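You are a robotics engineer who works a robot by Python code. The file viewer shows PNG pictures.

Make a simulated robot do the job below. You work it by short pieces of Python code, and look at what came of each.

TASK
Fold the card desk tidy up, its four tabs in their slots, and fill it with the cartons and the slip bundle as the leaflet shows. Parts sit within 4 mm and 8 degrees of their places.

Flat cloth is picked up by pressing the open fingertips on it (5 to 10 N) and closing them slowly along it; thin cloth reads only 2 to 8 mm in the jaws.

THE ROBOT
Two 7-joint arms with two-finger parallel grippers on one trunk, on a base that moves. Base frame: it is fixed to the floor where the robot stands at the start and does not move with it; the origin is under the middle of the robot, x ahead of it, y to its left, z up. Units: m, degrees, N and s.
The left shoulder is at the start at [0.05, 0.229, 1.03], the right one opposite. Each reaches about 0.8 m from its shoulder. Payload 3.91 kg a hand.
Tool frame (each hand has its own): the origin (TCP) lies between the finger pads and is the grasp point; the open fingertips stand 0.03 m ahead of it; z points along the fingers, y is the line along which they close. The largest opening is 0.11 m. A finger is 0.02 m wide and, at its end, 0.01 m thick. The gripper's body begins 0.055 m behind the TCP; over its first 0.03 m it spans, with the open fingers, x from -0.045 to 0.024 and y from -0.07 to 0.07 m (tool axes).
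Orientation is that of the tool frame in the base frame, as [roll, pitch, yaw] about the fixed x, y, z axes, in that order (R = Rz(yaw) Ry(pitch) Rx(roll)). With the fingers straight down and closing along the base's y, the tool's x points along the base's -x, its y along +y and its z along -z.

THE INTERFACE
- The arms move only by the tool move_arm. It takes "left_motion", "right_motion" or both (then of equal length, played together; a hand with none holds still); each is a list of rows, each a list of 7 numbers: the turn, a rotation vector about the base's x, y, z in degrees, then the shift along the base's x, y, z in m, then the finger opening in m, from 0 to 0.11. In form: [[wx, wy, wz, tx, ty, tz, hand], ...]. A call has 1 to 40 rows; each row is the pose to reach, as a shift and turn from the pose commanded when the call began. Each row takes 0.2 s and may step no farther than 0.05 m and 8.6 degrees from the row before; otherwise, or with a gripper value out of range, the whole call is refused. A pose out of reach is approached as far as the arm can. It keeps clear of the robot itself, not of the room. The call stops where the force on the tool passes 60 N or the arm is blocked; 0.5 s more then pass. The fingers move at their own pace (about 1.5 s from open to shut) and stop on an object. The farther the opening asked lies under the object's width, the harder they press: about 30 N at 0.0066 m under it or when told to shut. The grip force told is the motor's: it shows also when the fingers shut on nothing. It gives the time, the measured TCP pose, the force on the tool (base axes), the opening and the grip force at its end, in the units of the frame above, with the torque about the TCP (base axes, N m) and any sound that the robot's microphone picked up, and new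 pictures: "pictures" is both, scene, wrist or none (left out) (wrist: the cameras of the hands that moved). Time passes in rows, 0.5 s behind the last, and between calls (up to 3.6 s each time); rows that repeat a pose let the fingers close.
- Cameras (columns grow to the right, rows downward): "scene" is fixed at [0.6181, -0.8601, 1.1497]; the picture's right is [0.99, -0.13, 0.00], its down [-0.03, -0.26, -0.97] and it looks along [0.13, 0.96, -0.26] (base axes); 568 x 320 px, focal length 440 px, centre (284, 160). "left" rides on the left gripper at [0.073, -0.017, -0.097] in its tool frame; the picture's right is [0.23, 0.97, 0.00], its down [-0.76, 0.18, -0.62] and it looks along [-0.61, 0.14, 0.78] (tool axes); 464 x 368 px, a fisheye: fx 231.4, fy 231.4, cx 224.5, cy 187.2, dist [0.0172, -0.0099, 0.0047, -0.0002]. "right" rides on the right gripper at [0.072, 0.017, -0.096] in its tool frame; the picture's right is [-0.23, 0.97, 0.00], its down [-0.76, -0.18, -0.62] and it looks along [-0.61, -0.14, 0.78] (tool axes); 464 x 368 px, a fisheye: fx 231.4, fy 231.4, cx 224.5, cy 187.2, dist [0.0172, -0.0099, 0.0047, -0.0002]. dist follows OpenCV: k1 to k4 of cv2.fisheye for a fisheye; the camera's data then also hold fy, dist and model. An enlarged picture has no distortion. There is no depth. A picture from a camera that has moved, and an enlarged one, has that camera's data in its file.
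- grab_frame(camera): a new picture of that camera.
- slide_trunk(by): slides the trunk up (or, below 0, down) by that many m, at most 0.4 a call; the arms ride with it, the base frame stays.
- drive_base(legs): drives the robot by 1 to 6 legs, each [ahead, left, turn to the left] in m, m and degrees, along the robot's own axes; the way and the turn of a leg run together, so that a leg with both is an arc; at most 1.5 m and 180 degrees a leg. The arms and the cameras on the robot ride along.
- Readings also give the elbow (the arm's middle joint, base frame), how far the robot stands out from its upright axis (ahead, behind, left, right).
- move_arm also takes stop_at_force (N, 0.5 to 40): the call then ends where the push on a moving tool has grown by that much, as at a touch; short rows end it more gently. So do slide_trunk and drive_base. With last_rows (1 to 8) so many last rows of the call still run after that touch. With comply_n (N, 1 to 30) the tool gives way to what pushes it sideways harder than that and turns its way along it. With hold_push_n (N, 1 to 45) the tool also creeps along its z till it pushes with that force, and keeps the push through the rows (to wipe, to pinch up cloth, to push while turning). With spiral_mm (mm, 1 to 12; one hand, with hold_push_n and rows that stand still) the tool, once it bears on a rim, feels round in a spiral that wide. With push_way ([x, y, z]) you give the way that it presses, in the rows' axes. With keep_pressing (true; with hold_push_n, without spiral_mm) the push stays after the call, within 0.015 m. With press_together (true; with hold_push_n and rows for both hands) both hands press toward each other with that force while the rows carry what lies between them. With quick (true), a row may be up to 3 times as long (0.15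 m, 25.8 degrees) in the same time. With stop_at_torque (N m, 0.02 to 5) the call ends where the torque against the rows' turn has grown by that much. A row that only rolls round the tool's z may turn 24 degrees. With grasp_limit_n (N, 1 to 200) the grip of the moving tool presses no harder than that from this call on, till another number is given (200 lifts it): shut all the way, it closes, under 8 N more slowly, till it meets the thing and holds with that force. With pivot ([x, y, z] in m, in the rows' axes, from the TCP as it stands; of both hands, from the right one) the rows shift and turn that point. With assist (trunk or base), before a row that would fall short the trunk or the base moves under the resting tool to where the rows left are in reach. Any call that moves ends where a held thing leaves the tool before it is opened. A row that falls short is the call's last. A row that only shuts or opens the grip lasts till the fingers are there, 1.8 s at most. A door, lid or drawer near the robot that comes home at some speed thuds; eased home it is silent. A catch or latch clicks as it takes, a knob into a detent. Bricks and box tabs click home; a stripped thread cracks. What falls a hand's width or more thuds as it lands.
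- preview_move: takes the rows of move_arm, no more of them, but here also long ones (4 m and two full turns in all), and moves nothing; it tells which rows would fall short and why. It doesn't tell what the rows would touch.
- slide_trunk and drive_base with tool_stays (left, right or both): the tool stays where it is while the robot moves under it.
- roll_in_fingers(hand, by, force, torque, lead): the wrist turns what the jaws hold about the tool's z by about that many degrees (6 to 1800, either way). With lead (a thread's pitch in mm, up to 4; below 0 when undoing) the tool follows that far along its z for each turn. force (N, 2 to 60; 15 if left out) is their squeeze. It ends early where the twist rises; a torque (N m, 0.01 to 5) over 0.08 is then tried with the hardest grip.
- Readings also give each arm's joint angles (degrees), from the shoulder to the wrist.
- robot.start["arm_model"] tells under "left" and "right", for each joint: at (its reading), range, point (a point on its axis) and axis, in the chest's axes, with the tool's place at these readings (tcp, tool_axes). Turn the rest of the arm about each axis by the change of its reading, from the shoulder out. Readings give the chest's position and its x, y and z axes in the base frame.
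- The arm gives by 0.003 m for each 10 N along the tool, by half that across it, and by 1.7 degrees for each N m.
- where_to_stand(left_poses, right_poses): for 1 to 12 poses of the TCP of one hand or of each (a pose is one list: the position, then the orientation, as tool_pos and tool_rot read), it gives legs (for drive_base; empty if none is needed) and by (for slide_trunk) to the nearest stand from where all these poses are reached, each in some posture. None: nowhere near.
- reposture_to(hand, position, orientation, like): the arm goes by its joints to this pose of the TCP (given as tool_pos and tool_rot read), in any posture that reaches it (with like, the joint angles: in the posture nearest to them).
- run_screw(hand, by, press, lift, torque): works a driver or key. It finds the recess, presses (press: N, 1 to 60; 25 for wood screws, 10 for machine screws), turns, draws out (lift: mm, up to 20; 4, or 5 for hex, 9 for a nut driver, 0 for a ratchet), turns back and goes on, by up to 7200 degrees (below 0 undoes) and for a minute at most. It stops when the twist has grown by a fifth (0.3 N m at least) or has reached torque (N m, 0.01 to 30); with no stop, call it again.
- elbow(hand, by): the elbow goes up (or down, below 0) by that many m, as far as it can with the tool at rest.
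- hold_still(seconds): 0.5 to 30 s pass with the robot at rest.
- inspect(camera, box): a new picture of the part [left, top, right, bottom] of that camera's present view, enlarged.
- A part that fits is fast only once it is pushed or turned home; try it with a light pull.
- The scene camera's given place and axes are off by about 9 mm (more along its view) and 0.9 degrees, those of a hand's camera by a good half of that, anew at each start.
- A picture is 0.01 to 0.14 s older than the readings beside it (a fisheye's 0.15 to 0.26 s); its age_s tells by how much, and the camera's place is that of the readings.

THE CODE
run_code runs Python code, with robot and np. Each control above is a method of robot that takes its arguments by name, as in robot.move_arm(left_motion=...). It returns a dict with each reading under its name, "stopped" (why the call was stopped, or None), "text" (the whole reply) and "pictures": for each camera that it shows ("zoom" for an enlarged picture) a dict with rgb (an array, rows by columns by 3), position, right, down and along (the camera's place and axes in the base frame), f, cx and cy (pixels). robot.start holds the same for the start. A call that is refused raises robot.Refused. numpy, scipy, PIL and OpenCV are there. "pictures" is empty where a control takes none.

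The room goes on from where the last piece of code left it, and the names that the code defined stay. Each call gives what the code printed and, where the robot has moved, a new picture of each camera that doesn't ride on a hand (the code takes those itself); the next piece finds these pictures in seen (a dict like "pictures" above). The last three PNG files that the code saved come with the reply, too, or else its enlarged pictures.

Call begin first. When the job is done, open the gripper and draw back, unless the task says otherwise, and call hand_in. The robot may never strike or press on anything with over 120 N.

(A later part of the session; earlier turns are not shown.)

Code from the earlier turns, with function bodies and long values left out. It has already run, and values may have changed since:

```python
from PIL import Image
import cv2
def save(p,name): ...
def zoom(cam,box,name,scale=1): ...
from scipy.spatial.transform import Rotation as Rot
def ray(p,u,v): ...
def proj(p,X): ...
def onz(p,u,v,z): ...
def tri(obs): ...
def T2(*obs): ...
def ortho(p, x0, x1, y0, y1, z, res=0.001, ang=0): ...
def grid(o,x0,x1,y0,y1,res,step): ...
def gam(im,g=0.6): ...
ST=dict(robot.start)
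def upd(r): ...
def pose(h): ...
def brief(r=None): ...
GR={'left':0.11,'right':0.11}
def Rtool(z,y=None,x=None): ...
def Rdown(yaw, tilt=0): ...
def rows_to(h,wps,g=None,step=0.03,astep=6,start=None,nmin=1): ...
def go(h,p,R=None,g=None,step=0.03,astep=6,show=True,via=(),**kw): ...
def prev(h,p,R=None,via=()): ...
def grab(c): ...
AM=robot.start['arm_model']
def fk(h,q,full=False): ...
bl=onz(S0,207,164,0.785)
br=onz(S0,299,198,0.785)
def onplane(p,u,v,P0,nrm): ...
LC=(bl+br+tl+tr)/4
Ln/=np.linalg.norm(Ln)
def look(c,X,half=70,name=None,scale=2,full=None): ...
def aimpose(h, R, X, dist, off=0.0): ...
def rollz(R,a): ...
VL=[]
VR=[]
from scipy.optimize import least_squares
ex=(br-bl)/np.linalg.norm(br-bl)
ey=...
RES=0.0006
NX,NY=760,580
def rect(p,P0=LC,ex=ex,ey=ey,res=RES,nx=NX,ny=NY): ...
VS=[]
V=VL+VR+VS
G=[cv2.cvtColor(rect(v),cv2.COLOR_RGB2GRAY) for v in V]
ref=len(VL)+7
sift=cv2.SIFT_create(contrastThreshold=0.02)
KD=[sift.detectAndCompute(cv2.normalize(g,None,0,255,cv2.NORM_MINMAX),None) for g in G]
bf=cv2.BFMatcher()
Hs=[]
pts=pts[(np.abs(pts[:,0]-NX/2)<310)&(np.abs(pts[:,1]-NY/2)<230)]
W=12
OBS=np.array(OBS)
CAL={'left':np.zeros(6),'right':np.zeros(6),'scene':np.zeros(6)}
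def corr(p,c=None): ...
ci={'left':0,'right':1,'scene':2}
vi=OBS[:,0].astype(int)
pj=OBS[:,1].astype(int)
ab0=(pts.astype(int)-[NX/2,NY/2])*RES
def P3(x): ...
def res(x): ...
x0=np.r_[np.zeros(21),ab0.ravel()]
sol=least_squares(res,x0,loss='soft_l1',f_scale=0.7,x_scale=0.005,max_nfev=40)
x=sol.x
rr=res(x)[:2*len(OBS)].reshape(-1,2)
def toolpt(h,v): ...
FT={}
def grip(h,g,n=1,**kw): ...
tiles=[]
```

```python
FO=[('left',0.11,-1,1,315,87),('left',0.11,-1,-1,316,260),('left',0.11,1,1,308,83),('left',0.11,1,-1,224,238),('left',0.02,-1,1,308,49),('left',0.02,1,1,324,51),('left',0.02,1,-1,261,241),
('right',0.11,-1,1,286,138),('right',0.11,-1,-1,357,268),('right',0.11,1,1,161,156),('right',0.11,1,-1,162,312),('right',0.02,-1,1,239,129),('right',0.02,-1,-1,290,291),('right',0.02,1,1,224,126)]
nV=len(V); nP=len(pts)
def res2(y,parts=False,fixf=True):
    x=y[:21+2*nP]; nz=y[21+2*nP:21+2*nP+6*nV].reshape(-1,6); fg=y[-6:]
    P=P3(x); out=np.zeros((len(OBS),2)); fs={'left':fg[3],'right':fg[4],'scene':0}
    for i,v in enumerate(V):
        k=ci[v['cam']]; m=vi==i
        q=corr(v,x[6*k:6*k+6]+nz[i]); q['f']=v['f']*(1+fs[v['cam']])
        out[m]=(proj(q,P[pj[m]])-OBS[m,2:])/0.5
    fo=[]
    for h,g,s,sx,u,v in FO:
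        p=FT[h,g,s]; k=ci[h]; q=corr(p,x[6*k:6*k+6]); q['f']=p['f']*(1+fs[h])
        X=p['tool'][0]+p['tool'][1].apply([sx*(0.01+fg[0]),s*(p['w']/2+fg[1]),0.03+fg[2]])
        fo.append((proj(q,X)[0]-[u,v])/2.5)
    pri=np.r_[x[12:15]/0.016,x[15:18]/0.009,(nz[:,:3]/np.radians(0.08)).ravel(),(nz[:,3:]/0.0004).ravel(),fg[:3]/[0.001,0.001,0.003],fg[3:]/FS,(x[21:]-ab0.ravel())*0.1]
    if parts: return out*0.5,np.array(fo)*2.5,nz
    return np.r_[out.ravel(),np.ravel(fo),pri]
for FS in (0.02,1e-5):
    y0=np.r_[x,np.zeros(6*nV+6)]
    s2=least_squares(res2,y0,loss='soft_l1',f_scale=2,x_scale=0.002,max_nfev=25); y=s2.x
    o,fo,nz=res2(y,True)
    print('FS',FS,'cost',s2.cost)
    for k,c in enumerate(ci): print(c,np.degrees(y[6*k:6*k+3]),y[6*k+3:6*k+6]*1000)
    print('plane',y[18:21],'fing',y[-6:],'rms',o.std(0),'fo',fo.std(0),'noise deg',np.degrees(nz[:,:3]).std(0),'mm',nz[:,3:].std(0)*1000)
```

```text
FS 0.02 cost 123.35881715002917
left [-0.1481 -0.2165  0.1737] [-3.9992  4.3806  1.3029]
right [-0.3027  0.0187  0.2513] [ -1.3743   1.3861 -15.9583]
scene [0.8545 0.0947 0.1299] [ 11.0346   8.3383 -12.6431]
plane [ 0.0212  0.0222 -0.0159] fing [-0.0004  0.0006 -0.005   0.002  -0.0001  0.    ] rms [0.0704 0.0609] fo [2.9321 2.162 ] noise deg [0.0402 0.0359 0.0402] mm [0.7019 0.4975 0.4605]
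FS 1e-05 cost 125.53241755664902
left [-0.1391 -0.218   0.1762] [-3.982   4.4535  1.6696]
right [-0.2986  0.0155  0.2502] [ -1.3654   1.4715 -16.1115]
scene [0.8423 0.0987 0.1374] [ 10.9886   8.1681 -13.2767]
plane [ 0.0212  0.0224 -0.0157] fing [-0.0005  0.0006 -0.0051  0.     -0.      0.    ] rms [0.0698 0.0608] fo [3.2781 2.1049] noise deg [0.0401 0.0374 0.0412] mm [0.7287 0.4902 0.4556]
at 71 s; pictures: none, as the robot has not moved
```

```python
for k,c in enumerate(ci): CAL[c]=y[6*k:6*k+6].copy()
def lookc(c,X,half=70,name=None,scale=2):
    f=grab(c); f['cam']=c; fc=corr(f)
    uv=proj(fc,X)[0]; H,W=f['rgb'].shape[:2]
    hx,hy=(half,half) if np.isscalar(half) else half
    l=int(np.clip(uv[0]-hx,0,W-2*hx)); t=int(np.clip(uv[1]-hy,0,H-2*hy))
    p=robot.inspect(camera=c,box=[l,t,l+2*hx,t+2*hy])['pictures']['zoom']; p['cam']=c
    p=corr(p)
    if name: show(p,name,scale)
    return p
def show(p,name,scale=2,marks=None,lines=None,g=0.7):
    im=Image.fromarray(gam(p['rgb'],g)); im=np.array(im.resize((int(im.width*scale),int(im.height*scale)),Image.LANCZOS))
    if marks is not None:
        for uv in proj(p,marks): cv2.circle(im,tuple(int(round((a+.5)*scale-.5)) for a in uv),3,(255,0,0),1,cv2.LINE_AA)
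    if lines is not None:
        for L in lines:
            uv=((proj(p,L)+.5)*scale-.5)
            cv2.polylines(im,[np.round(uv*16).astype(np.int32)],False,(0,255,0),1,cv2.LINE_AA,4)
    if name: Image.fromarray(im).save(name)
    return im
def fullc(c):
    f=grab(c); f['cam']=c; return corr(f)
TH=34.4; N=np.array([np.cos(np.radians(TH)),np.sin(np.radians(TH)),0]); Tt=np.array([-N[1],N[0],0]); Z=np.array([0,0,1.])
def W_(n,t,z): return n*N+t*Tt+z*Z
def ntz(X): X=np.array(X); return np.stack([X@N,X@Tt,X@Z],-1)
grip('right',0.11); grip('left',0.11)
CV={}
for key,t in(('L',-0.32),('M',-0.45),('R',-0.58)):
    X=W_(0.565,t,0.785); R=Rdown(TH,0); p=aimpose('right',R,X,0.26)
    tx=prev('right',p,R); print(p,tx)
    if 'every row' not in tx: continue
    go('right',p,R,show=False); upd(robot.hold_still(seconds=0.6)); print(ST['right_elbow'],ST['right_joint angles'])
    CV[key]=lookc('right',X,80,key+'.png')
```

```text
[0.6287 0.0221 0.9265] every row is in reach
[0.4974, -0.2432, 1.062] [95.8, 6.8, -81.7, 74.2, -86.7, 99.9, -146.3]
[ 0.7022 -0.0852  0.9265] every row is in reach
[0.4939, -0.2961, 1.0607] [95.7, 15.7, -82.7, 63.8, -88.9, 100.5, -165.9]
[ 0.7756 -0.1925  0.9265] right hand would fall short: row 2, 3 (row 2: joint 7 at its end (1 is at the shoulder); short by 0.043 m and 0.0 degrees; another posture of the arm reaches the last pose; with assist the robot looks for a place from which the rows are in reach)
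at 78 s; pictures: scene, L.png, M.png
```

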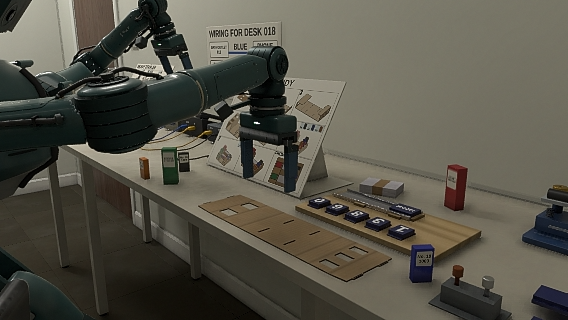

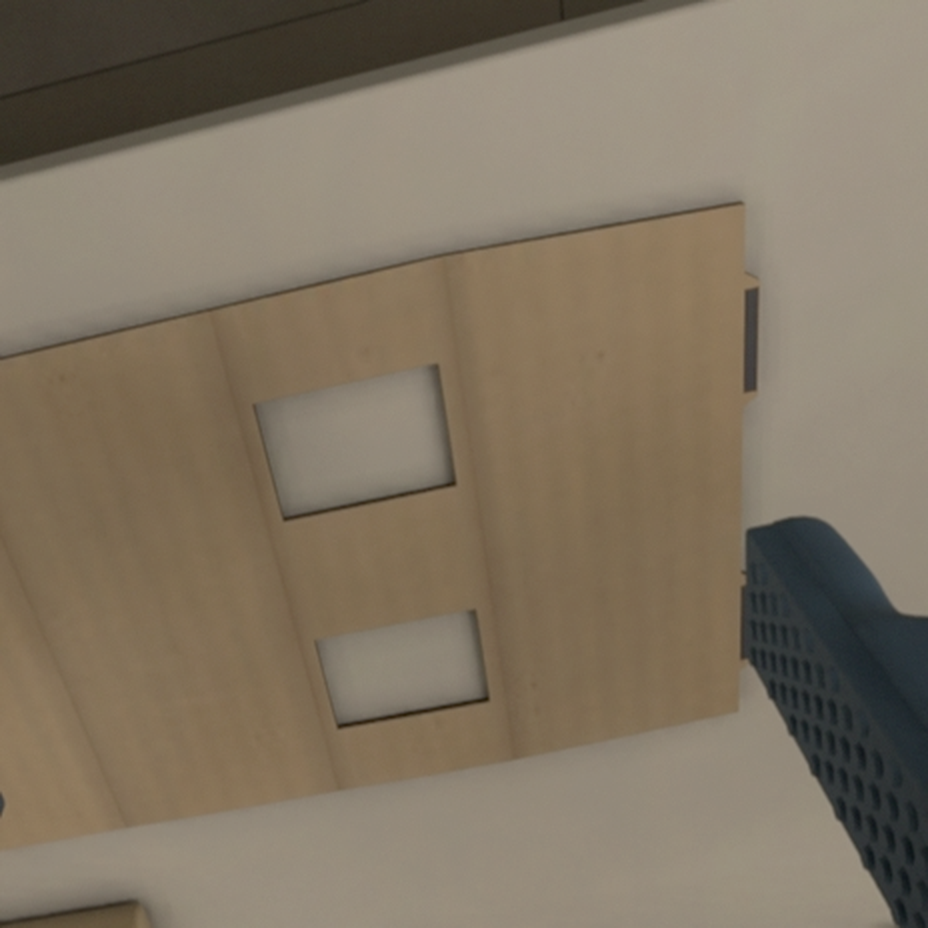

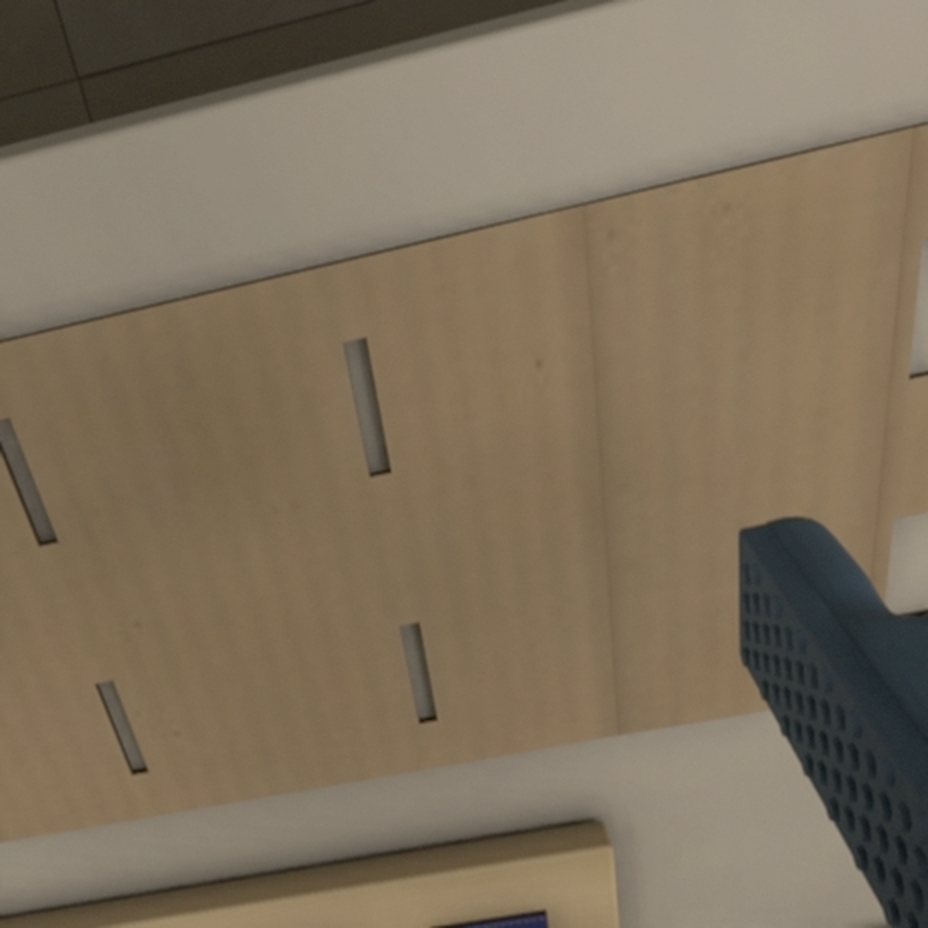

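```python
CV['M_L']=lookc('right',W_(0.565,-0.33,0.785),70,'M_L.png')
X=W_(0.565,-0.59,0.785); R=Rdown(5,0); p=aimpose('right',R,X,0.27)
print(p,prev('right',p,R))
go('right',p,R); upd(robot.hold_still(seconds=0.6))
CV['R']=lookc('right',X,80,'R.png')
CV['R_M']=lookc('right',W_(0.565,-0.45,0.785),60,'R_M.png')
```

```text
[ 0.7633 -0.1878  0.9357] every row is in reach
t 79.8 stopped None
  left [0.4998 0.4492 1.0803] [-179.9   20.2 -146.1] F [ 0.   0.5 -0.7] M [-0.01  0.03  0.  ] w 0.11 g 0.2 
     q [ 149.6   80.9 -109.6  108.5  -87.   114.3 -122.8] elb [0.2314 0.532  1.0838]
  right [ 0.7615 -0.1879  0.9364] [ 179.8    0.  -175. ] F [-0.1  0.3 -0.6] M [-0.04 -0.01  0.02] w 0.1102 g 0.1 
     q [  97.3   17.6  -83.7   44.1  -91.   100.9 -158.1] elb [ 0.4888 -0.3049  1.0741]
   ["right joints allow a turn about the tool's z of: [330.0, -10.0]"]
at 80 s; pictures: scene, M_L.png, R.png, R_M.png
```

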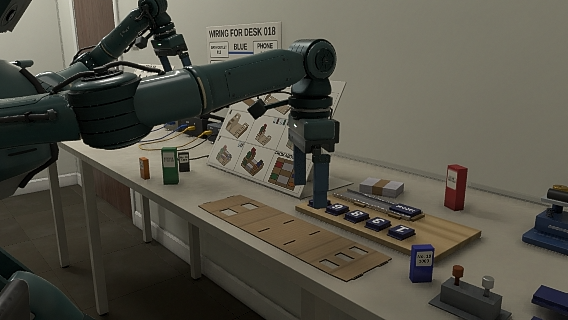

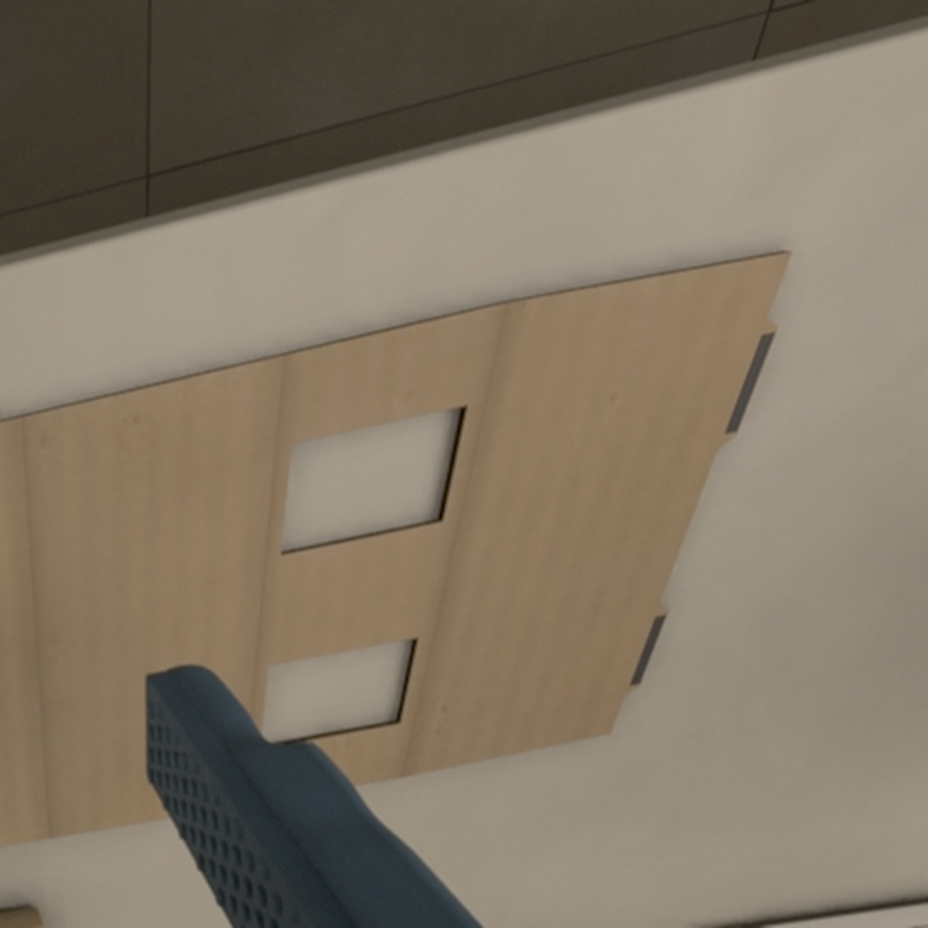

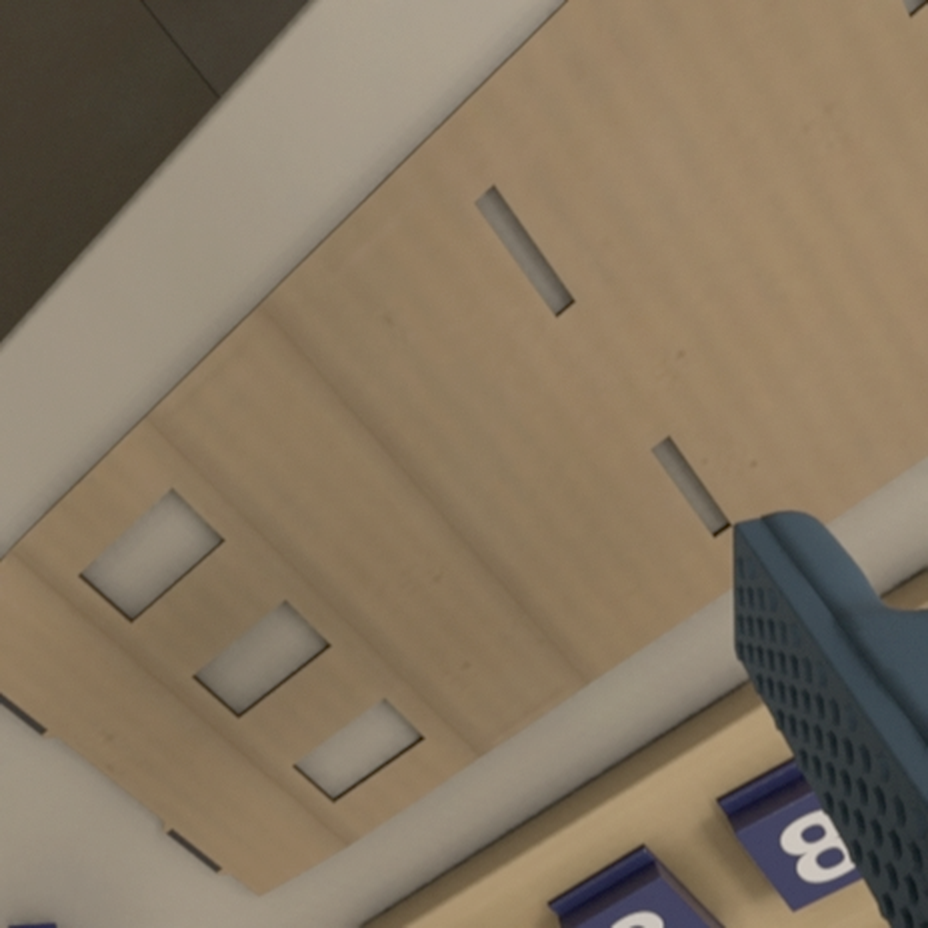

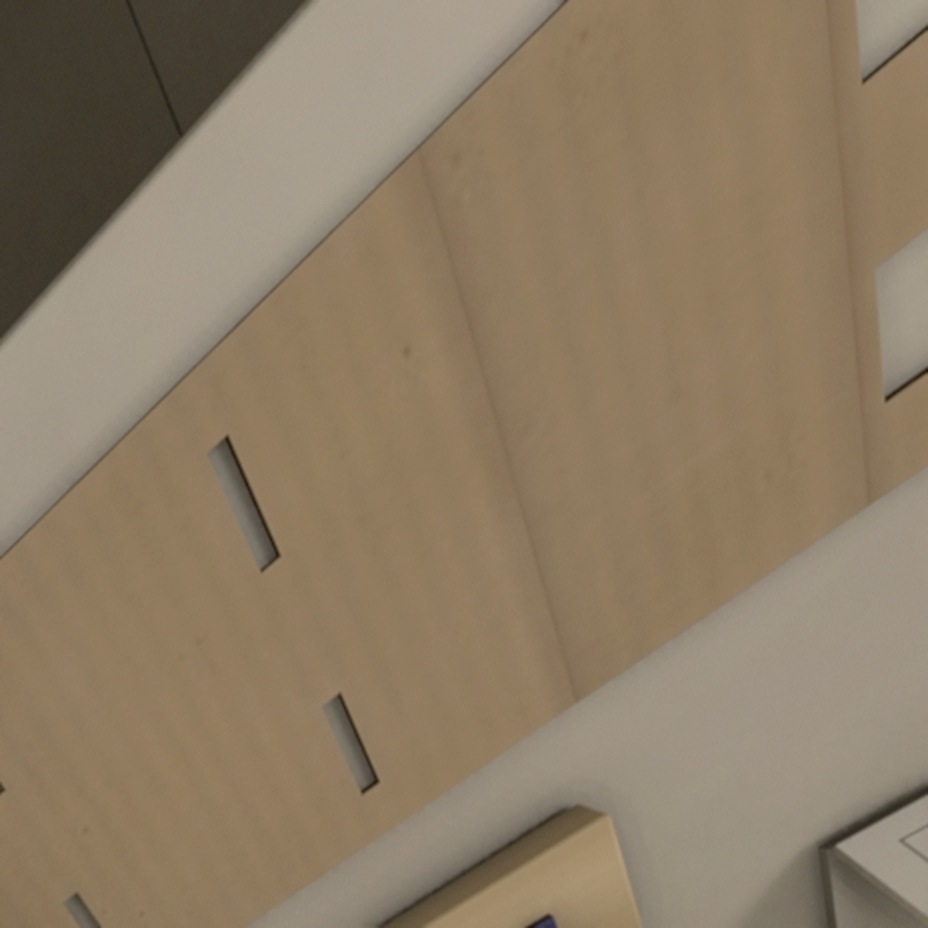

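```python
CV['R_R']=lookc('right',W_(0.565,-0.65,0.79),50,'R_R.png')
def T3(*obs,s=2):
    X,e=tri([(p,(u+.5)/s-.5,(v+.5)/s-.5) for p,u,v in obs]); return ntz(X),e
def oz(p,u,v,z,s=2): return ntz(onz(p,(u+.5)/s-.5,(v+.5)/s-.5,z))
L,M,ML,R_,RM=CV['L'],CV['M'],CV['M_L'],CV['R'],CV['R_M']
print('hole1 far in',T3((L,284,520),(ML,281,554),(RM,863,83)))
print('hole1 far out',T3((L,456,485),(ML,443,520)))
print('hole1 near out',T3((L,438,364),(ML,466,406)))
print('hole2 far out',T3((L,489,700),(ML,401,722)))
print('slotL1 far',T3((M,391,473),(RM,280,556)),T3((M,371,477),(RM,262,572)))
print('slotL2 far',T3((M,437,720),(RM,379,782)))
print('slotR1 far',T3((M,57,543),(R_,575,301)),T3((M,39,546),(R_,558,316)))
print('slotR2 far',T3((M,147,771),(R_,731,525)))
print('tip near',T3((L,744,204),(ML,790,252)))
print('tip far',T3((L,738,711),(ML,611,734)))
```

```text
hole1 far in (array([ 0.5445, -0.3525,  0.8054]), [0.0001, 0.0007, 0.0007])
hole1 far out (array([ 0.5451, -0.3146,  0.8068]), [0.0002, 0.0002])
hole1 near out (array([ 0.52  , -0.3139,  0.8061]), [0.0002, 0.0002])
hole2 far out (array([ 0.6005, -0.3158,  0.807 ]), [0.0004, 0.0004])
slotL1 far (array([ 0.5398, -0.458 ,  0.8047]), [0.0008, 0.0008]) (array([ 0.5398, -0.4623,  0.8046]), [0.0007, 0.0007])
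slotL2 far (array([ 0.6037, -0.4593,  0.8051]), [0.0007, 0.0007])
slotR1 far (array([ 0.538 , -0.5329,  0.8056]), [0.0008, 0.0008]) (array([ 0.5379, -0.5371,  0.8055]), [0.0006, 0.0006])
slotR2 far (array([ 0.6018, -0.5343,  0.8054]), [0.0006, 0.0006])
tip near (array([ 0.5049, -0.2544,  0.8069]), [0.0002, 0.0002])
tip far (array([ 0.618 , -0.2568,  0.8074]), [0.0006, 0.0006])
at 80 s; pictures: R_R.png
```

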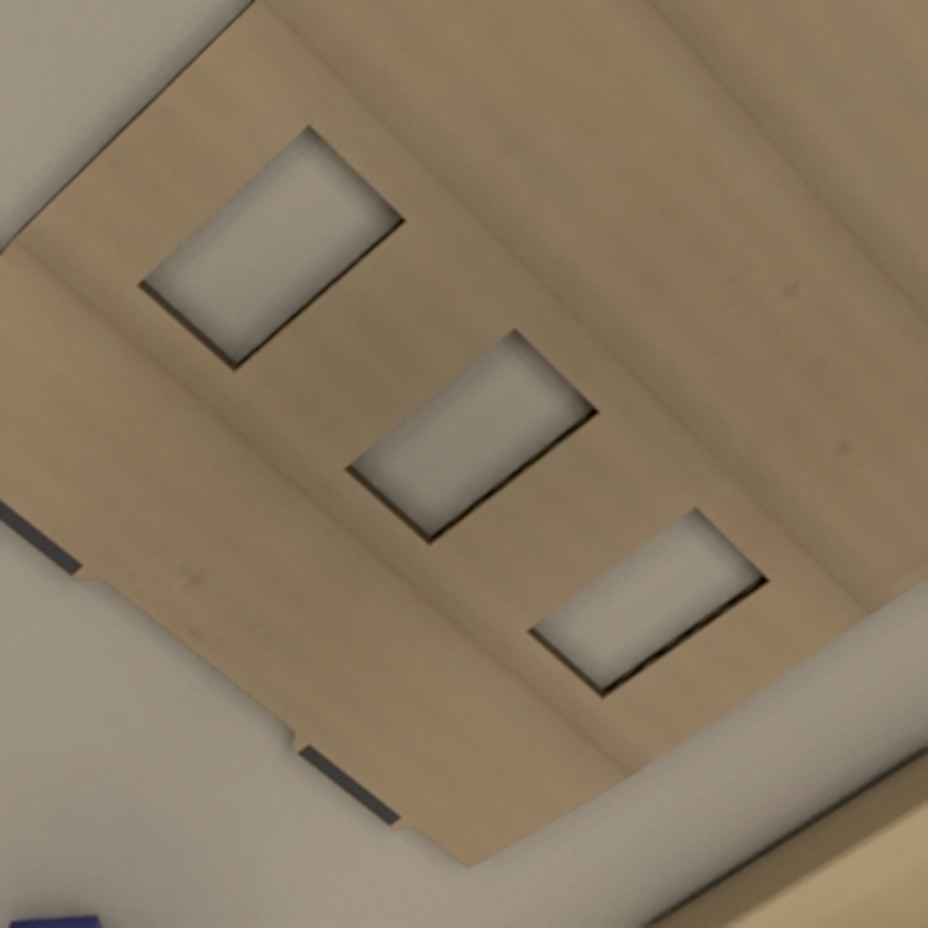

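```python
def orth(p,n0,n1,t0,t1,z,res=0.0002,step=0.01,g=0.7,fr=None):
    n,t=np.meshgrid(np.arange(n1,n0,-res),np.arange(t1,t0,-res),indexing='ij')
    P=(n.ravel()[:,None]*N+t.ravel()[:,None]*Tt+z*Z) if fr is None else fr(n.ravel(),t.ravel(),z)
    uv=proj(p,P).astype(np.float32)
    o=np.ascontiguousarray(gam(cv2.remap(p['rgb'],uv[:,0].reshape(n.shape),uv[:,1].reshape(n.shape),cv2.INTER_CUBIC),g))
    if step:
        for a in np.arange(np.ceil(n0/step)*step,n1,step):
            r=int(round((n1-a)/res)); cv2.line(o,(0,r),(12,r),(255,255,0),1); cv2.putText(o,'%.3f'%a,(14,r+4),0,0.35,(255,255,0))
        for a in np.arange(np.ceil(t0/step)*step,t1,step):
            c=int(round((t1-a)/res)); cv2.line(o,(c,0),(c,12),(255,255,0),1); cv2.putText(o,'%.0f'%(a*1000),(c-12,24),0,0.35,(255,255,0))
    return o
Image.fromarray(orth(L,0.46,0.64,-0.44,-0.23,0.805)).save('a.png')
Image.fromarray(orth(M,0.46,0.64,-0.56,-0.33,0.805)).save('b.png')
Image.fromarray(orth(R_,0.46,0.64,-0.73,-0.50,0.805)).save('c.png')
```

```text
at 80 s; pictures: a.png, b.png, c.png
```

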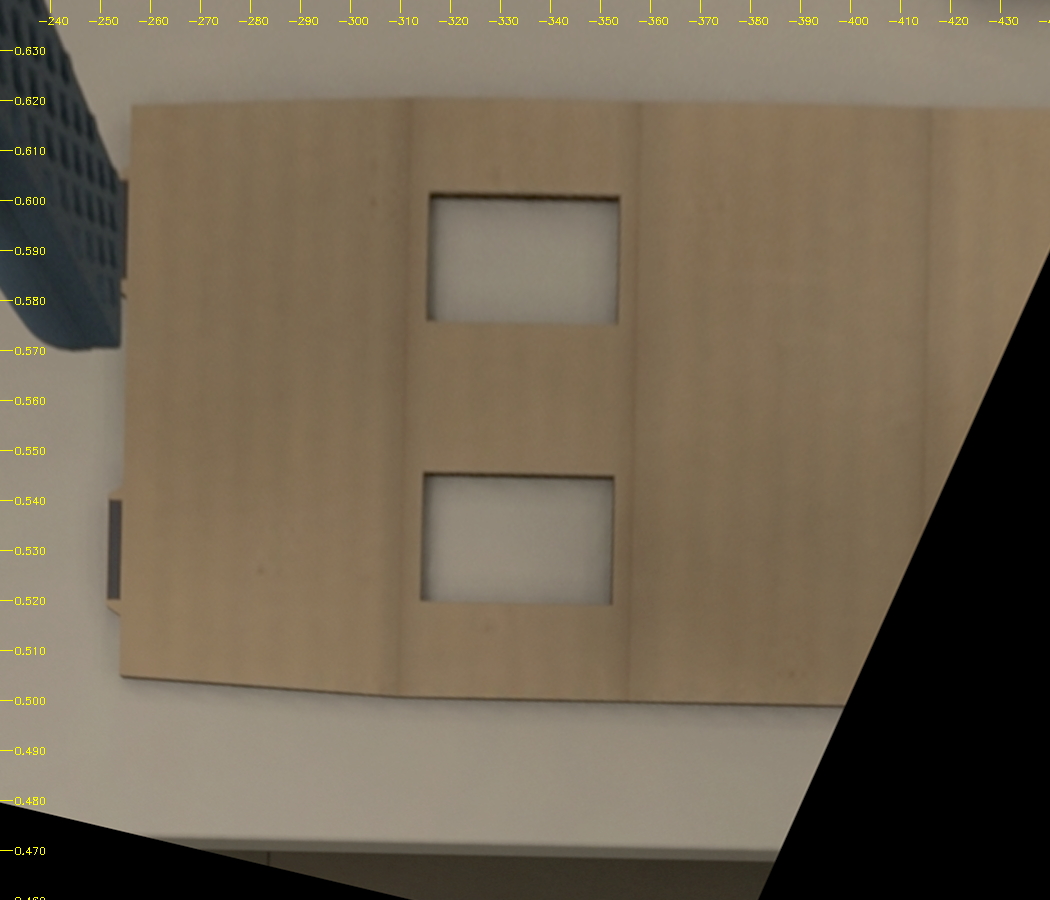

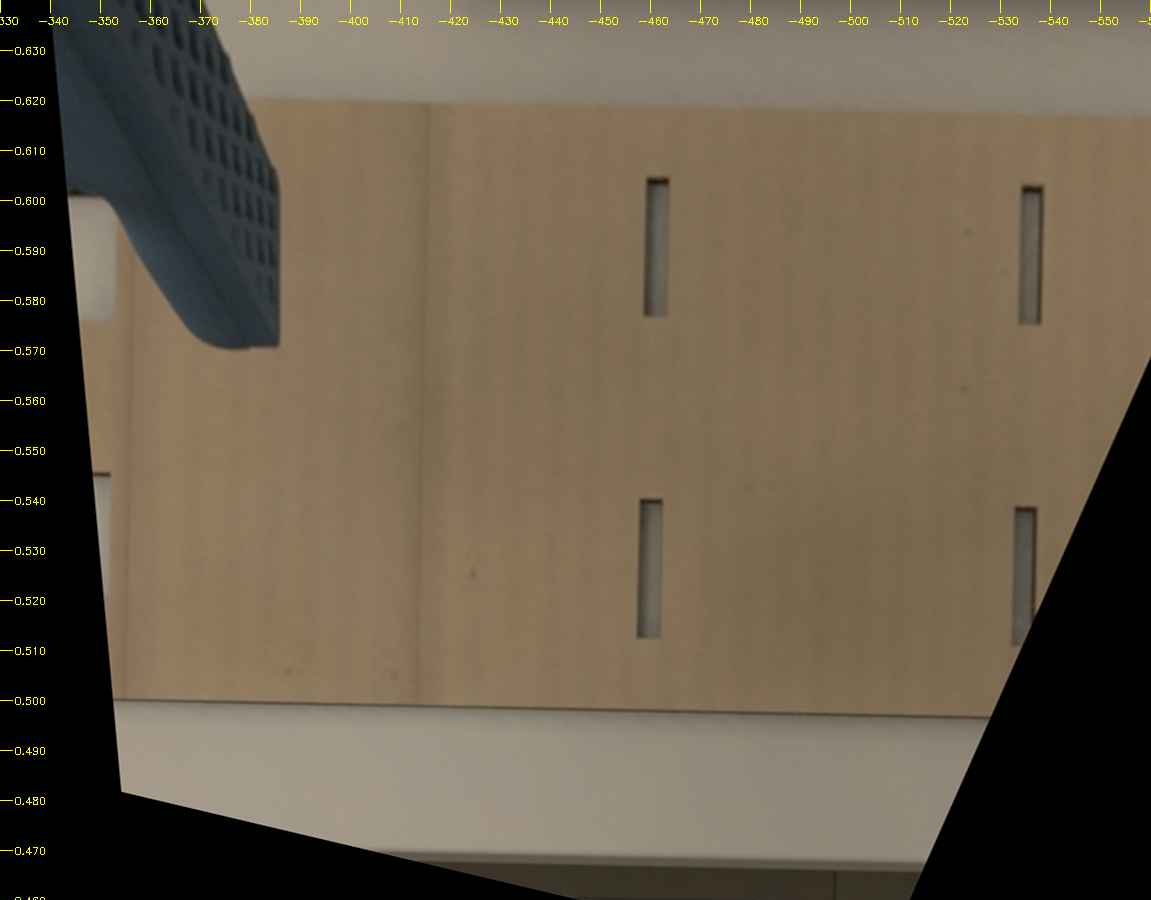

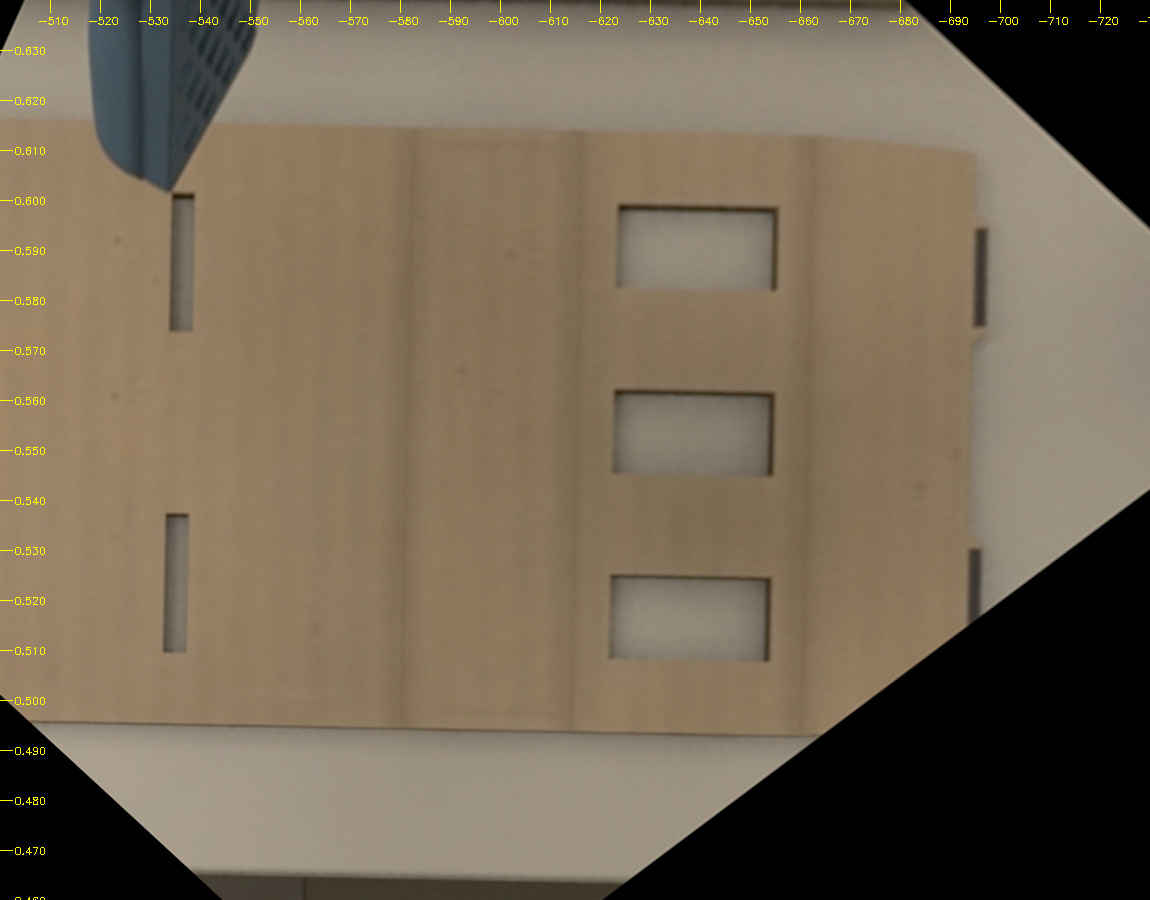

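```python
e1=W_(0.4722,-0.26,0); e2=W_(0.4648,-0.62,0)
c1=W_(0.5010,-0.31,0); c2=W_(0.4932,-0.66,0)
print('edge ang',np.degrees(np.arctan2(*(e1-e2)[[1,0]]))-90,'card ang',np.degrees(np.arctan2(*(c1-c2)[[1,0]]))-90)
cc=W_(0.5575,-0.4981,0.805)
TH=33.2; N=np.array([np.cos(np.radians(TH)),np.sin(np.radians(TH)),0]); Tt=np.array([-N[1],N[0],0])
print(ntz(e1),ntz(e2),ntz(c1),ntz(c2),ntz(cc))
LIM={h:np.array(AM[h]['range']) for h in('left','right')}
def fkw(h,q,base):
    p,R,pts,axs=fk(h,q,True); Rb=Rot.from_euler('z',base[2],degrees=True).as_matrix(); o=np.array([base[0],base[1],base[3]])
    return Rb@p+o,Rb@R,pts@Rb.T+o,axs@Rb.T
def ik(h,p,R,base,q0,it=60,qref=None):
    q=np.array(q0,float); R=R.as_matrix(); lo,hi=LIM[h].T; mid=(lo+hi)/2; hw=(hi-lo)/2
    for k in range(it):
        pp,RR,pts,axs=fkw(h,q,base)
        e=np.r_[p-pp,0.2*Rot.from_matrix(R@RR.T).as_rotvec()]
        J=np.r_[np.cross(axs,pp-pts).T,0.2*axs.T]
        Jp=J.T@np.linalg.inv(J@J.T+1e-4*np.eye(6))
        gq=-((q-mid)/hw)**5*0.3 if qref is None else np.radians(qref-q)*0.2
        dq=Jp@e+((np.eye(7)-Jp@J)@gq if k<it-8 else 0)
        m=np.abs(dq).max()
        if m>0.3: dq*=0.3/m
        q=np.clip(q+np.degrees(dq),lo,hi)
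    pp,RR,pts,axs=fkw(h,q,base)
    e=np.r_[p-pp,0.2*Rot.from_matrix(R@RR.T).as_rotvec()]
    return q,np.linalg.norm(e),pts
for h in('left','right'):
    p,R,pts,axs=fk(h,[0,0,0,0,0,0,0],True); print(h,p,'\n',R,'\n',pts)
```

```text
edge ang 33.222419257172746 card ang 33.123333953376374
[ 0.4775 -0.2501  0.    ] [ 0.4777 -0.6101  0.    ] [ 0.5074 -0.2994  0.    ] [ 0.5069 -0.6495  0.    ] [ 0.5678 -0.4863  0.805 ]
left [ 0.0501  0.229  -0.8   ] 
 [[-1.      0.0001  0.    ]
 [ 0.0001  1.      0.    ]
 [-0.      0.     -1.    ]] 
 [[ 0.05    0.1646  0.    ]
 [ 0.05    0.229   0.    ]
 [ 0.05    0.229  -0.093 ]
 [ 0.07    0.229  -0.31  ]
 [ 0.0501  0.229  -0.406 ]
 [ 0.0501  0.229  -0.61  ]
 [ 0.0501  0.229  -0.665 ]]
right [ 0.0499 -0.229  -0.8   ] 
 [[-1.     -0.0001 -0.0002]
 [-0.0001  1.     -0.0001]
 [ 0.0002 -0.0001 -1.    ]] 
 [[ 0.05   -0.1646  0.    ]
 [ 0.05   -0.229   0.    ]
 [ 0.05   -0.229  -0.093 ]
 [ 0.0699 -0.229  -0.31  ]
 [ 0.05   -0.2291 -0.406 ]
 [ 0.05   -0.229  -0.61  ]
 [ 0.05   -0.229  -0.665 ]]
at 80 s; pictures: none, as the robot has not moved
```

```python
NE=0.4776; ZT=0.802
GEO={1:dict(w=0.058,top=0.046,f=0.0565,dg=0.030),-1:dict(w=0.034,top=0.046,f=0.0325,dg=0.0165)}
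S1=0.0834
def chain(side,a1,a2,a3):
    g=GEO[side]; P=[np.array([side*S1,0.])]; A=0
    for a,l in((a1,g['w']),(a2,g['top']),(a3,g['f'])):
        A+=np.radians(a); P.append(P[-1]+l*np.array([side*np.cos(A),np.sin(A)]))
    d=np.array([side*np.cos(A),np.sin(A)])
    return np.array(P),d
def rollpose(side,a1,a2,a3,tc,flip=1,n=NE-0.028,zc=0.8035):
    P,d=chain(side,a1,a2,a3); G=P[2]+GEO[side]['dg']*d
    return W_(n,tc+G[0],zc+G[1]),Rtool(N,x=-flip*(d[0]*Tt+d[1]*Z))
def segd(a,b,c,d):
    t=np.linspace(0,1,12)[:,None]; A=a+(b-a)*t; u=d-c
    s=np.clip((A-c)@u/(u@u),0,1)[:,None]; return np.linalg.norm(A-(c+s*u),axis=1).min()
def chaird(pts):
    t=np.linspace(0,1,12)[:,None]; A=np.vstack([pts[3]+(pts[5]-pts[3])*t,pts[1]+(pts[3]-pts[1])*t]); out=9
    for lo,hi in(([0.38,-1.0,0.55],[0.48,-0.46,0.99]),([0.04,-0.46,0.45],[0.30,-0.37,0.71])):
        out=min(out,np.linalg.norm(np.maximum(0,np.maximum(np.array(lo)-A,A-np.array(hi))),axis=1).min())
    return out
PATH=[(0,0,0),(0,0,55),(0,0,110),(0,50,90),(0,110,90),(45,90,90),(90,90,90)]
def evalroll(h,side,tc,base,flip=1):
    sg=1 if h=='left' else -1; out=[]
    q=np.array([20,30,-30,100,0,0,0.])
    for a in PATH:
        p,R=rollpose(side,*a,tc,flip)
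        best=None
        for q7 in((-120,0,120) if not out else (q[6],)):
            qq=q.copy(); qq[6]=q7; r=ik(h,p,R,base,qq,40)
            if best is None or r[1]<best[1]: best=r
        q,e,pts=best
        ax0=np.array([base[0],base[1],base[3]-0.35]); ax1=ax0+[0,0,0.4]
        out.append((q.round(0),round(e,3),round(segd(pts[3],p,ax0,ax1),2),round(chaird(pts),2),pts[3].round(2)))
    return out
tc=-0.36
for base in([0.05,0,0,1.03],[0.03,-0.04,20,1.03]):
  for h,side in(('left',1),('right',1),('right',-1)):
    print(base,h,side)
    for o in evalroll(h,side,tc,base): print('   ',*o)
```

```text
[0.05, 0, 0, 1.03] left 1
    [ -7.  -1. -43. 115.  90.  75. -21.] 0.0 0.21 0.4 [0.08 0.21 0.72]
    [ -3.  -2. -45. 116.  92.  78. -80.] 0.0 0.21 0.4 [0.1  0.21 0.72]
    [   2.   -4.  -47.  111.   93.   81. -135.] 0.0 0.21 0.38 [0.13 0.19 0.72]
    [  11.   -5.  -51.  108.   97.   88. -169.] 0.0 0.22 0.37 [0.17 0.18 0.73]
    [  69.    0. -105.   95.  164.  115. -172.] 0.098 0.4 0.32 [0.39 0.21 0.91]
    [  79.   -3. -108.   96.  164.  115. -172.] 0.187 0.4 0.33 [0.4  0.19 0.96]
    [  92.   -6. -118.  105.  164.  115. -172.] 0.347 0.4 0.35 [0.41 0.18 1.03]
[0.05, 0, 0, 1.03] right 1
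    [ 29.  12. -79. 108. -50. -52. -14.] 0.0 0.3 0.11 [ 0.25 -0.27  0.76]
    [ 20.  10. -67. 112. -44. -44.  26.] 0.0 0.28 0.11 [ 0.21 -0.26  0.74]
    [ 13.   9. -56. 114. -38. -36.  69.] 0.0 0.27 0.11 [ 0.18 -0.26  0.73]
    [ 12.   9. -50. 118. -25. -36.  86.] 0.0 0.27 0.11 [ 0.18 -0.26  0.73]
    [  1.   0. -31. 116.   6. -27. 106.] 0.0 0.23 0.15 [ 0.12 -0.22  0.72]
    [  1.  -4. -23. 117.  19. -32. 116.] 0.0 0.21 0.17 [ 0.13 -0.2   0.72]
    [ -1. -10. -12. 113.  38. -35. 136.] 0.0 0.18 0.2 [ 0.12 -0.17  0.73]
[0.05, 0, 0, 1.03] right -1
    [ 40.  47. -58.  85.  45.  10. 104.] 0.0 0.49 0.07 [ 0.25 -0.44  0.87]
    [ 36.  46. -49.  88.  24.   6.  66.] 0.0 0.48 0.08 [ 0.24 -0.44  0.85]
    [ 32.  44. -45.  91.  -3.   3.  35.] 0.0 0.47 0.09 [ 0.24 -0.43  0.84]
    [ 35.  46. -48.  98. -16.  -5.  21.] 0.0 0.47 0.09 [ 0.24 -0.44  0.85]
    [ 39.  47. -60. 104. -41. -15. -12.] 0.0 0.47 0.1 [ 0.25 -0.44  0.86]
    [ 46.  48. -68. 107. -41. -22. -34.] 0.0 0.47 0.1 [ 0.26 -0.45  0.88]
    [ 46.  46. -75. 107. -49. -28. -72.] 0.0 0.46 0.1 [ 0.27 -0.44  0.87]
[0.03, -0.04, 20, 1.03] left 1
    [  4.  -4. -50. 103. 100.  65. -21.] 0.0 0.21 0.4 [0.04 0.17 0.72]
    [ 10.  -4. -54. 104. 105.  72. -79.] 0.0 0.22 0.4 [0.07 0.18 0.73]
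    [  17.   -5.  -60.   99.  108.   78. -132.] 0.0 0.24 0.38 [0.11 0.18 0.74]
    [  30.   -6.  -68.   96.  118.   90. -161.] 0.0 0.28 0.37 [0.17 0.2  0.77]
    [  71.  -14. -109.   81.  164.  112. -172.] 0.053 0.36 0.33 [0.29 0.2  0.93]
    [  81.  -18. -114.   82.  164.  110. -172.] 0.157 0.35 0.32 [0.3  0.18 0.98]
    [ 102.  -22. -124.   98.  164.   95. -172.] 0.342 0.34 0.35 [0.3  0.16 1.08]
[0.03, -0.04, 20, 1.03] right 1
    [  8.  11. -52. 112. -58. -46. -26.] 0.0 0.28 0.11 [ 0.22 -0.26  0.73]
    [  8.  11. -50. 117. -52. -47.  23.] 0.0 0.28 0.11 [ 0.23 -0.26  0.73]
    [  5.  12. -43. 119. -47. -42.  72.] 0.0 0.28 0.1 [ 0.21 -0.27  0.73]
    [  4.  12. -36. 124. -36. -41.  91.] 0.0 0.29 0.1 [ 0.21 -0.27  0.73]
    [ -7.  -2. -16. 123.  -5. -27. 111.] 0.0 0.22 0.14 [ 0.13 -0.23  0.72]
    [ -6.  -6.  -8. 126.  10. -32. 120.] 0.0 0.2 0.16 [ 0.13 -0.21  0.72]
    [ -7. -13.   3. 122.  33. -33. 138.] 0.0 0.16 0.19 [ 0.12 -0.18  0.73]
[0.03, -0.04, 20, 1.03] right -1
    [ -1.  51. -10.  98.  41.   3.  99.] 0.0 0.47 0.06 [ 0.25 -0.46  0.83]
    [ -2.  50.  -7. 101.  17.  -0.  67.] 0.0 0.47 0.07 [ 0.25 -0.46  0.83]
    [ -2.  49.  -8. 104. -11.  -3.  39.] 0.0 0.46 0.08 [ 0.25 -0.45  0.83]
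    [  0.  55. -12. 111. -23. -11.  26.] 0.0 0.48 0.07 [ 0.26 -0.47  0.85]
    [ 10.  62. -33. 115. -45. -25.  -8.] 0.0 0.49 0.07 [ 0.29 -0.47  0.88]
    [ 19.  64. -44. 119. -43. -32. -32.] 0.0 0.49 0.06 [ 0.31 -0.47  0.89]
    [ 26.  62. -57. 117. -50. -38. -72.] 0.0 0.48 0.05 [ 0.32 -0.46  0.89]
at 80 s; pictures: none, as the robot has not moved
```

```python
Rh=Rdown(TH-90)
p=W_(0.5675+0.016,-0.4863,0.86)
print(prev('right',p,Rh,via=[(W_(0.58,-0.50,0.92),Rh)]))
go('right',p,Rh,g=0.05,via=[(W_(0.58,-0.50,0.92),Rh)])
def settle(h,p,R,n=2,tol=0.0004,atol=0.12):
    for i in range(n):
        p0,R0=pose(h)
        if np.linalg.norm(p-p0)<tol and np.degrees((R*R0.inv()).magnitude())<atol: break
        go(h,p,R,show=False)
settle('right',p,Rh); brief()
def rel(h,d,n=1,g=None,rv=(0,0,0),show=True,**kw):
    if g is not None: GR[h]=g
    rows=[[float(a) for a in list(np.array(rv)*i/n)+list(np.array(d)*i/n)+[GR[h]]] for i in range(1,n+1)]
    r=upd(robot.move_arm(**{h+'_motion':rows},**kw))
    if show: brief(r)
    return r
rel('right',[0,0,-0.022],3,show=False)
r=rel('right',[0,0,-0.014],20,stop_at_force=3)
pc=lookc('right',W_(0.5675,-0.4863,0.805),80,'a.png')
```

```text
every row is in reach
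t 83.6 stopped None
  left [0.4998 0.4492 1.0804] [-179.9   20.2 -146.1] F [-0.3  0.4  0.4] M [ 0.03  0.   -0.03] w 0.11 g 0.0 
     q [ 149.6   80.9 -109.6  108.5  -87.   114.3 -122.8] elb [0.2314 0.532  1.0838]
  right [ 0.7566 -0.0889  0.8608] [-179.5    0.3  123. ] F [0.5 0.6 0.9] M [ 0.01 -0.01  0.02] w 0.0505 g 0.0 
     q [ 90.5   6.6 -85.7  42.4 -93.1  93.8 -87.3] elb [ 0.4991 -0.2463  1.0352]
   ["right joints allow a turn about the tool's z of: [260.0, -80.0]"]
t 84.8 stopped None
  left [0.4999 0.4491 1.0803] [-179.9   20.2 -146.1] F [ 0.4 -0.2 -0.2] M [ 0.   -0.01  0.  ] w 0.11 g 0.1 
     q [ 149.6   80.9 -109.6  108.5  -87.   114.3 -122.8] elb [0.2314 0.532  1.0838]
  right [ 0.7543 -0.0881  0.8598] [179.6   0.1 123.6] F [ 0.2  0.2 -0.3] M [ 0.02 -0.02  0.02] w 0.0505 g 0.0 
     q [ 90.3   7.8 -85.5  44.5 -93.2  93.  -86.9] elb [ 0.5007 -0.2518  1.0332]
   ["right joints allow a turn about the tool's z of: [260.0, -80.0]"]
t 88.1 stopped stopped in row 9 (right hand): the force on the tool changed by as much as was asked; the commanded pose now lies on the row's line, as far along as the tool got
  left [0.4998 0.4491 1.0803] [-179.9   20.2 -146.1] F [0.1 0.4 0.1] M [-0.03  0.02  0.01] w 0.11 g 0.1 
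     q [ 149.6   80.9 -109.6  108.5  -87.   114.3 -122.8] elb [0.2314 0.532  1.0838]
  right [ 0.7546 -0.0874  0.8331] [179.6   0.1 123.5] F [-0.3  0.3  0.5] M [-0.05  0.01  0.  ] w 0.0505 g 0.2 
     q [ 87.9   7.9 -86.3  44.7 -94.   90.6 -86.8] elb [ 0.4975 -0.2549  1.0185]
   ["right joints allow a turn about the tool's z of: [260.0, -80.0]", "stopped in row 9 (right hand): the force on the tool changed by as much as was asked; the commanded pose now lies on the row's line, as far along as the tool got"]
at 88 s; pictures: scene, a.png
```

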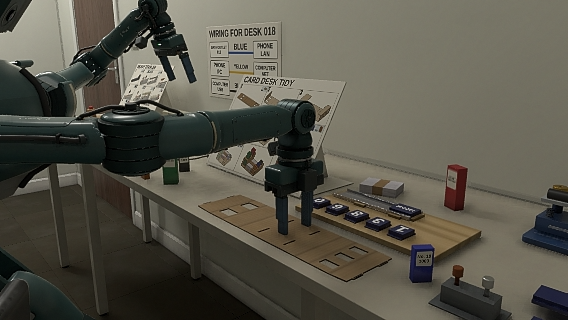

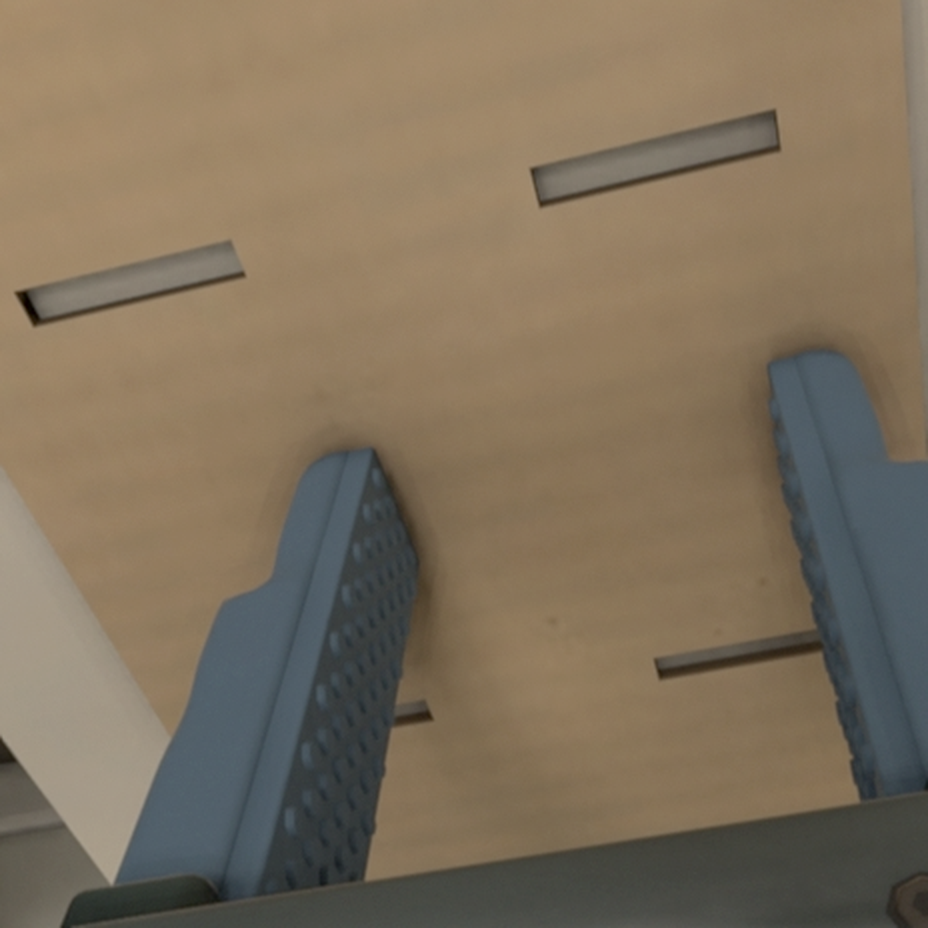

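```python
print(T3((pc,529,168),(M,399,626),(RM,341,693)))
print(T3((pc,775,109),(M,437,720),(RM,379,782)))
print(T3((pc,231,240),(M,391,473),(RM,280,556)))
print(T3((pc,654,659),(M,113,681),(R_,669,436)))
for z in(0.804,0.805,0.806,0.807): print(z,oz(pc,529,168,z),oz(pc,775,109,z),oz(pc,231,240,z),oz(pc,15,292,z),oz(pc,654,659,z))
print('tips',ntz(toolpt('right',[0.0095,0.026,0.025])),oz(pc,768,366,0.808),oz(pc,768,366,0.805))
r=rel('right',[0,0,0],4,hold_push_n=5)
r=rel('right',-0.03*N,6,hold_push_n=5)
pc2=lookc('right',W_(0.5375,-0.4863,0.805),80,'a.png')
```

```text
(array([ 0.5846, -0.4477,  0.8062]), [0.0029, 0.0035, 0.0006])
(array([ 0.6127, -0.4461,  0.8051]), [0.0013, 0.0012, 0.0007])
(array([ 0.5485, -0.4461,  0.8056]), [0.0014, 0.0012, 0.001])
(array([ 0.5849, -0.521 ,  0.8056]), [0.0012, 0.0011, 0.0007])
0.804 [ 0.5837 -0.4454  0.804 ] [ 0.612  -0.4454  0.804 ] [ 0.5472 -0.4455  0.804 ] [ 0.519  -0.4455  0.804 ] [ 0.5838 -0.5212  0.804 ]
0.805 [ 0.5838 -0.4451  0.805 ] [ 0.6119 -0.4451  0.805 ] [ 0.5476 -0.4452  0.805 ] [ 0.5196 -0.4452  0.805 ] [ 0.5839 -0.5204  0.805 ]
0.806 [ 0.5839 -0.4448  0.806 ] [ 0.6118 -0.4448  0.806 ] [ 0.5479 -0.4449  0.806 ] [ 0.5202 -0.4449  0.806 ] [ 0.5841 -0.5195  0.806 ]
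0.807 [ 0.584  -0.4445  0.807 ] [ 0.6117 -0.4445  0.807 ] [ 0.5483 -0.4445  0.807 ] [ 0.5207 -0.4446  0.807 ] [ 0.5842 -0.5187  0.807 ]
tips [ 0.6097 -0.4767  0.8083] [ 0.607  -0.4742  0.808 ] [ 0.6071 -0.4758  0.805 ]
t 89.0 stopped None
  left [0.4995 0.4492 1.0803] [-179.9   20.2 -146.1] F [ 0.3 -0.1 -0.1] M [-0.01  0.    0.  ] w 0.11 g 0.1 
     q [ 149.6   80.9 -109.6  108.5  -87.1  114.3 -122.8] elb [0.2314 0.532  1.0838]
  right [ 0.7546 -0.0874  0.8329] [179.7   0.1 123.5] F [ 0.8 -0.3  4.9] M [-0.12  0.13  0.01] w 0.0503 g 0.0 
     q [ 87.9   7.8 -86.3  44.5 -94.   90.6 -86.9] elb [ 0.5    -0.2473  1.0184]
   ["right joints allow a turn about the tool's z of: [260.0, -80.0]"]
t 90.6 stopped None
  left [0.4996 0.4492 1.0803] [-179.9   20.2 -146.1] F [-0.4  0.2 -0.3] M [ 0.   -0.01  0.  ] w 0.11 g 0.0 
     q [ 149.6   80.9 -109.6  108.5  -87.   114.3 -122.8] elb [0.2314 0.532  1.0838]
  right [ 0.7291 -0.1034  0.8328] [179.6   0.1 123.5] F [ 1.2 -0.1  3.9] M [-0.04  0.02  0.02] w 0.0499 g 0.0 
     q [ 87.4  15.7 -86.2  58.7 -93.8  91.  -80.6] elb [ 0.4948 -0.2958  1.0174]
   ["right joints allow a turn about the tool's z of: [250.0, -90.0]"]
at 91 s; pictures: scene, a.png
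```

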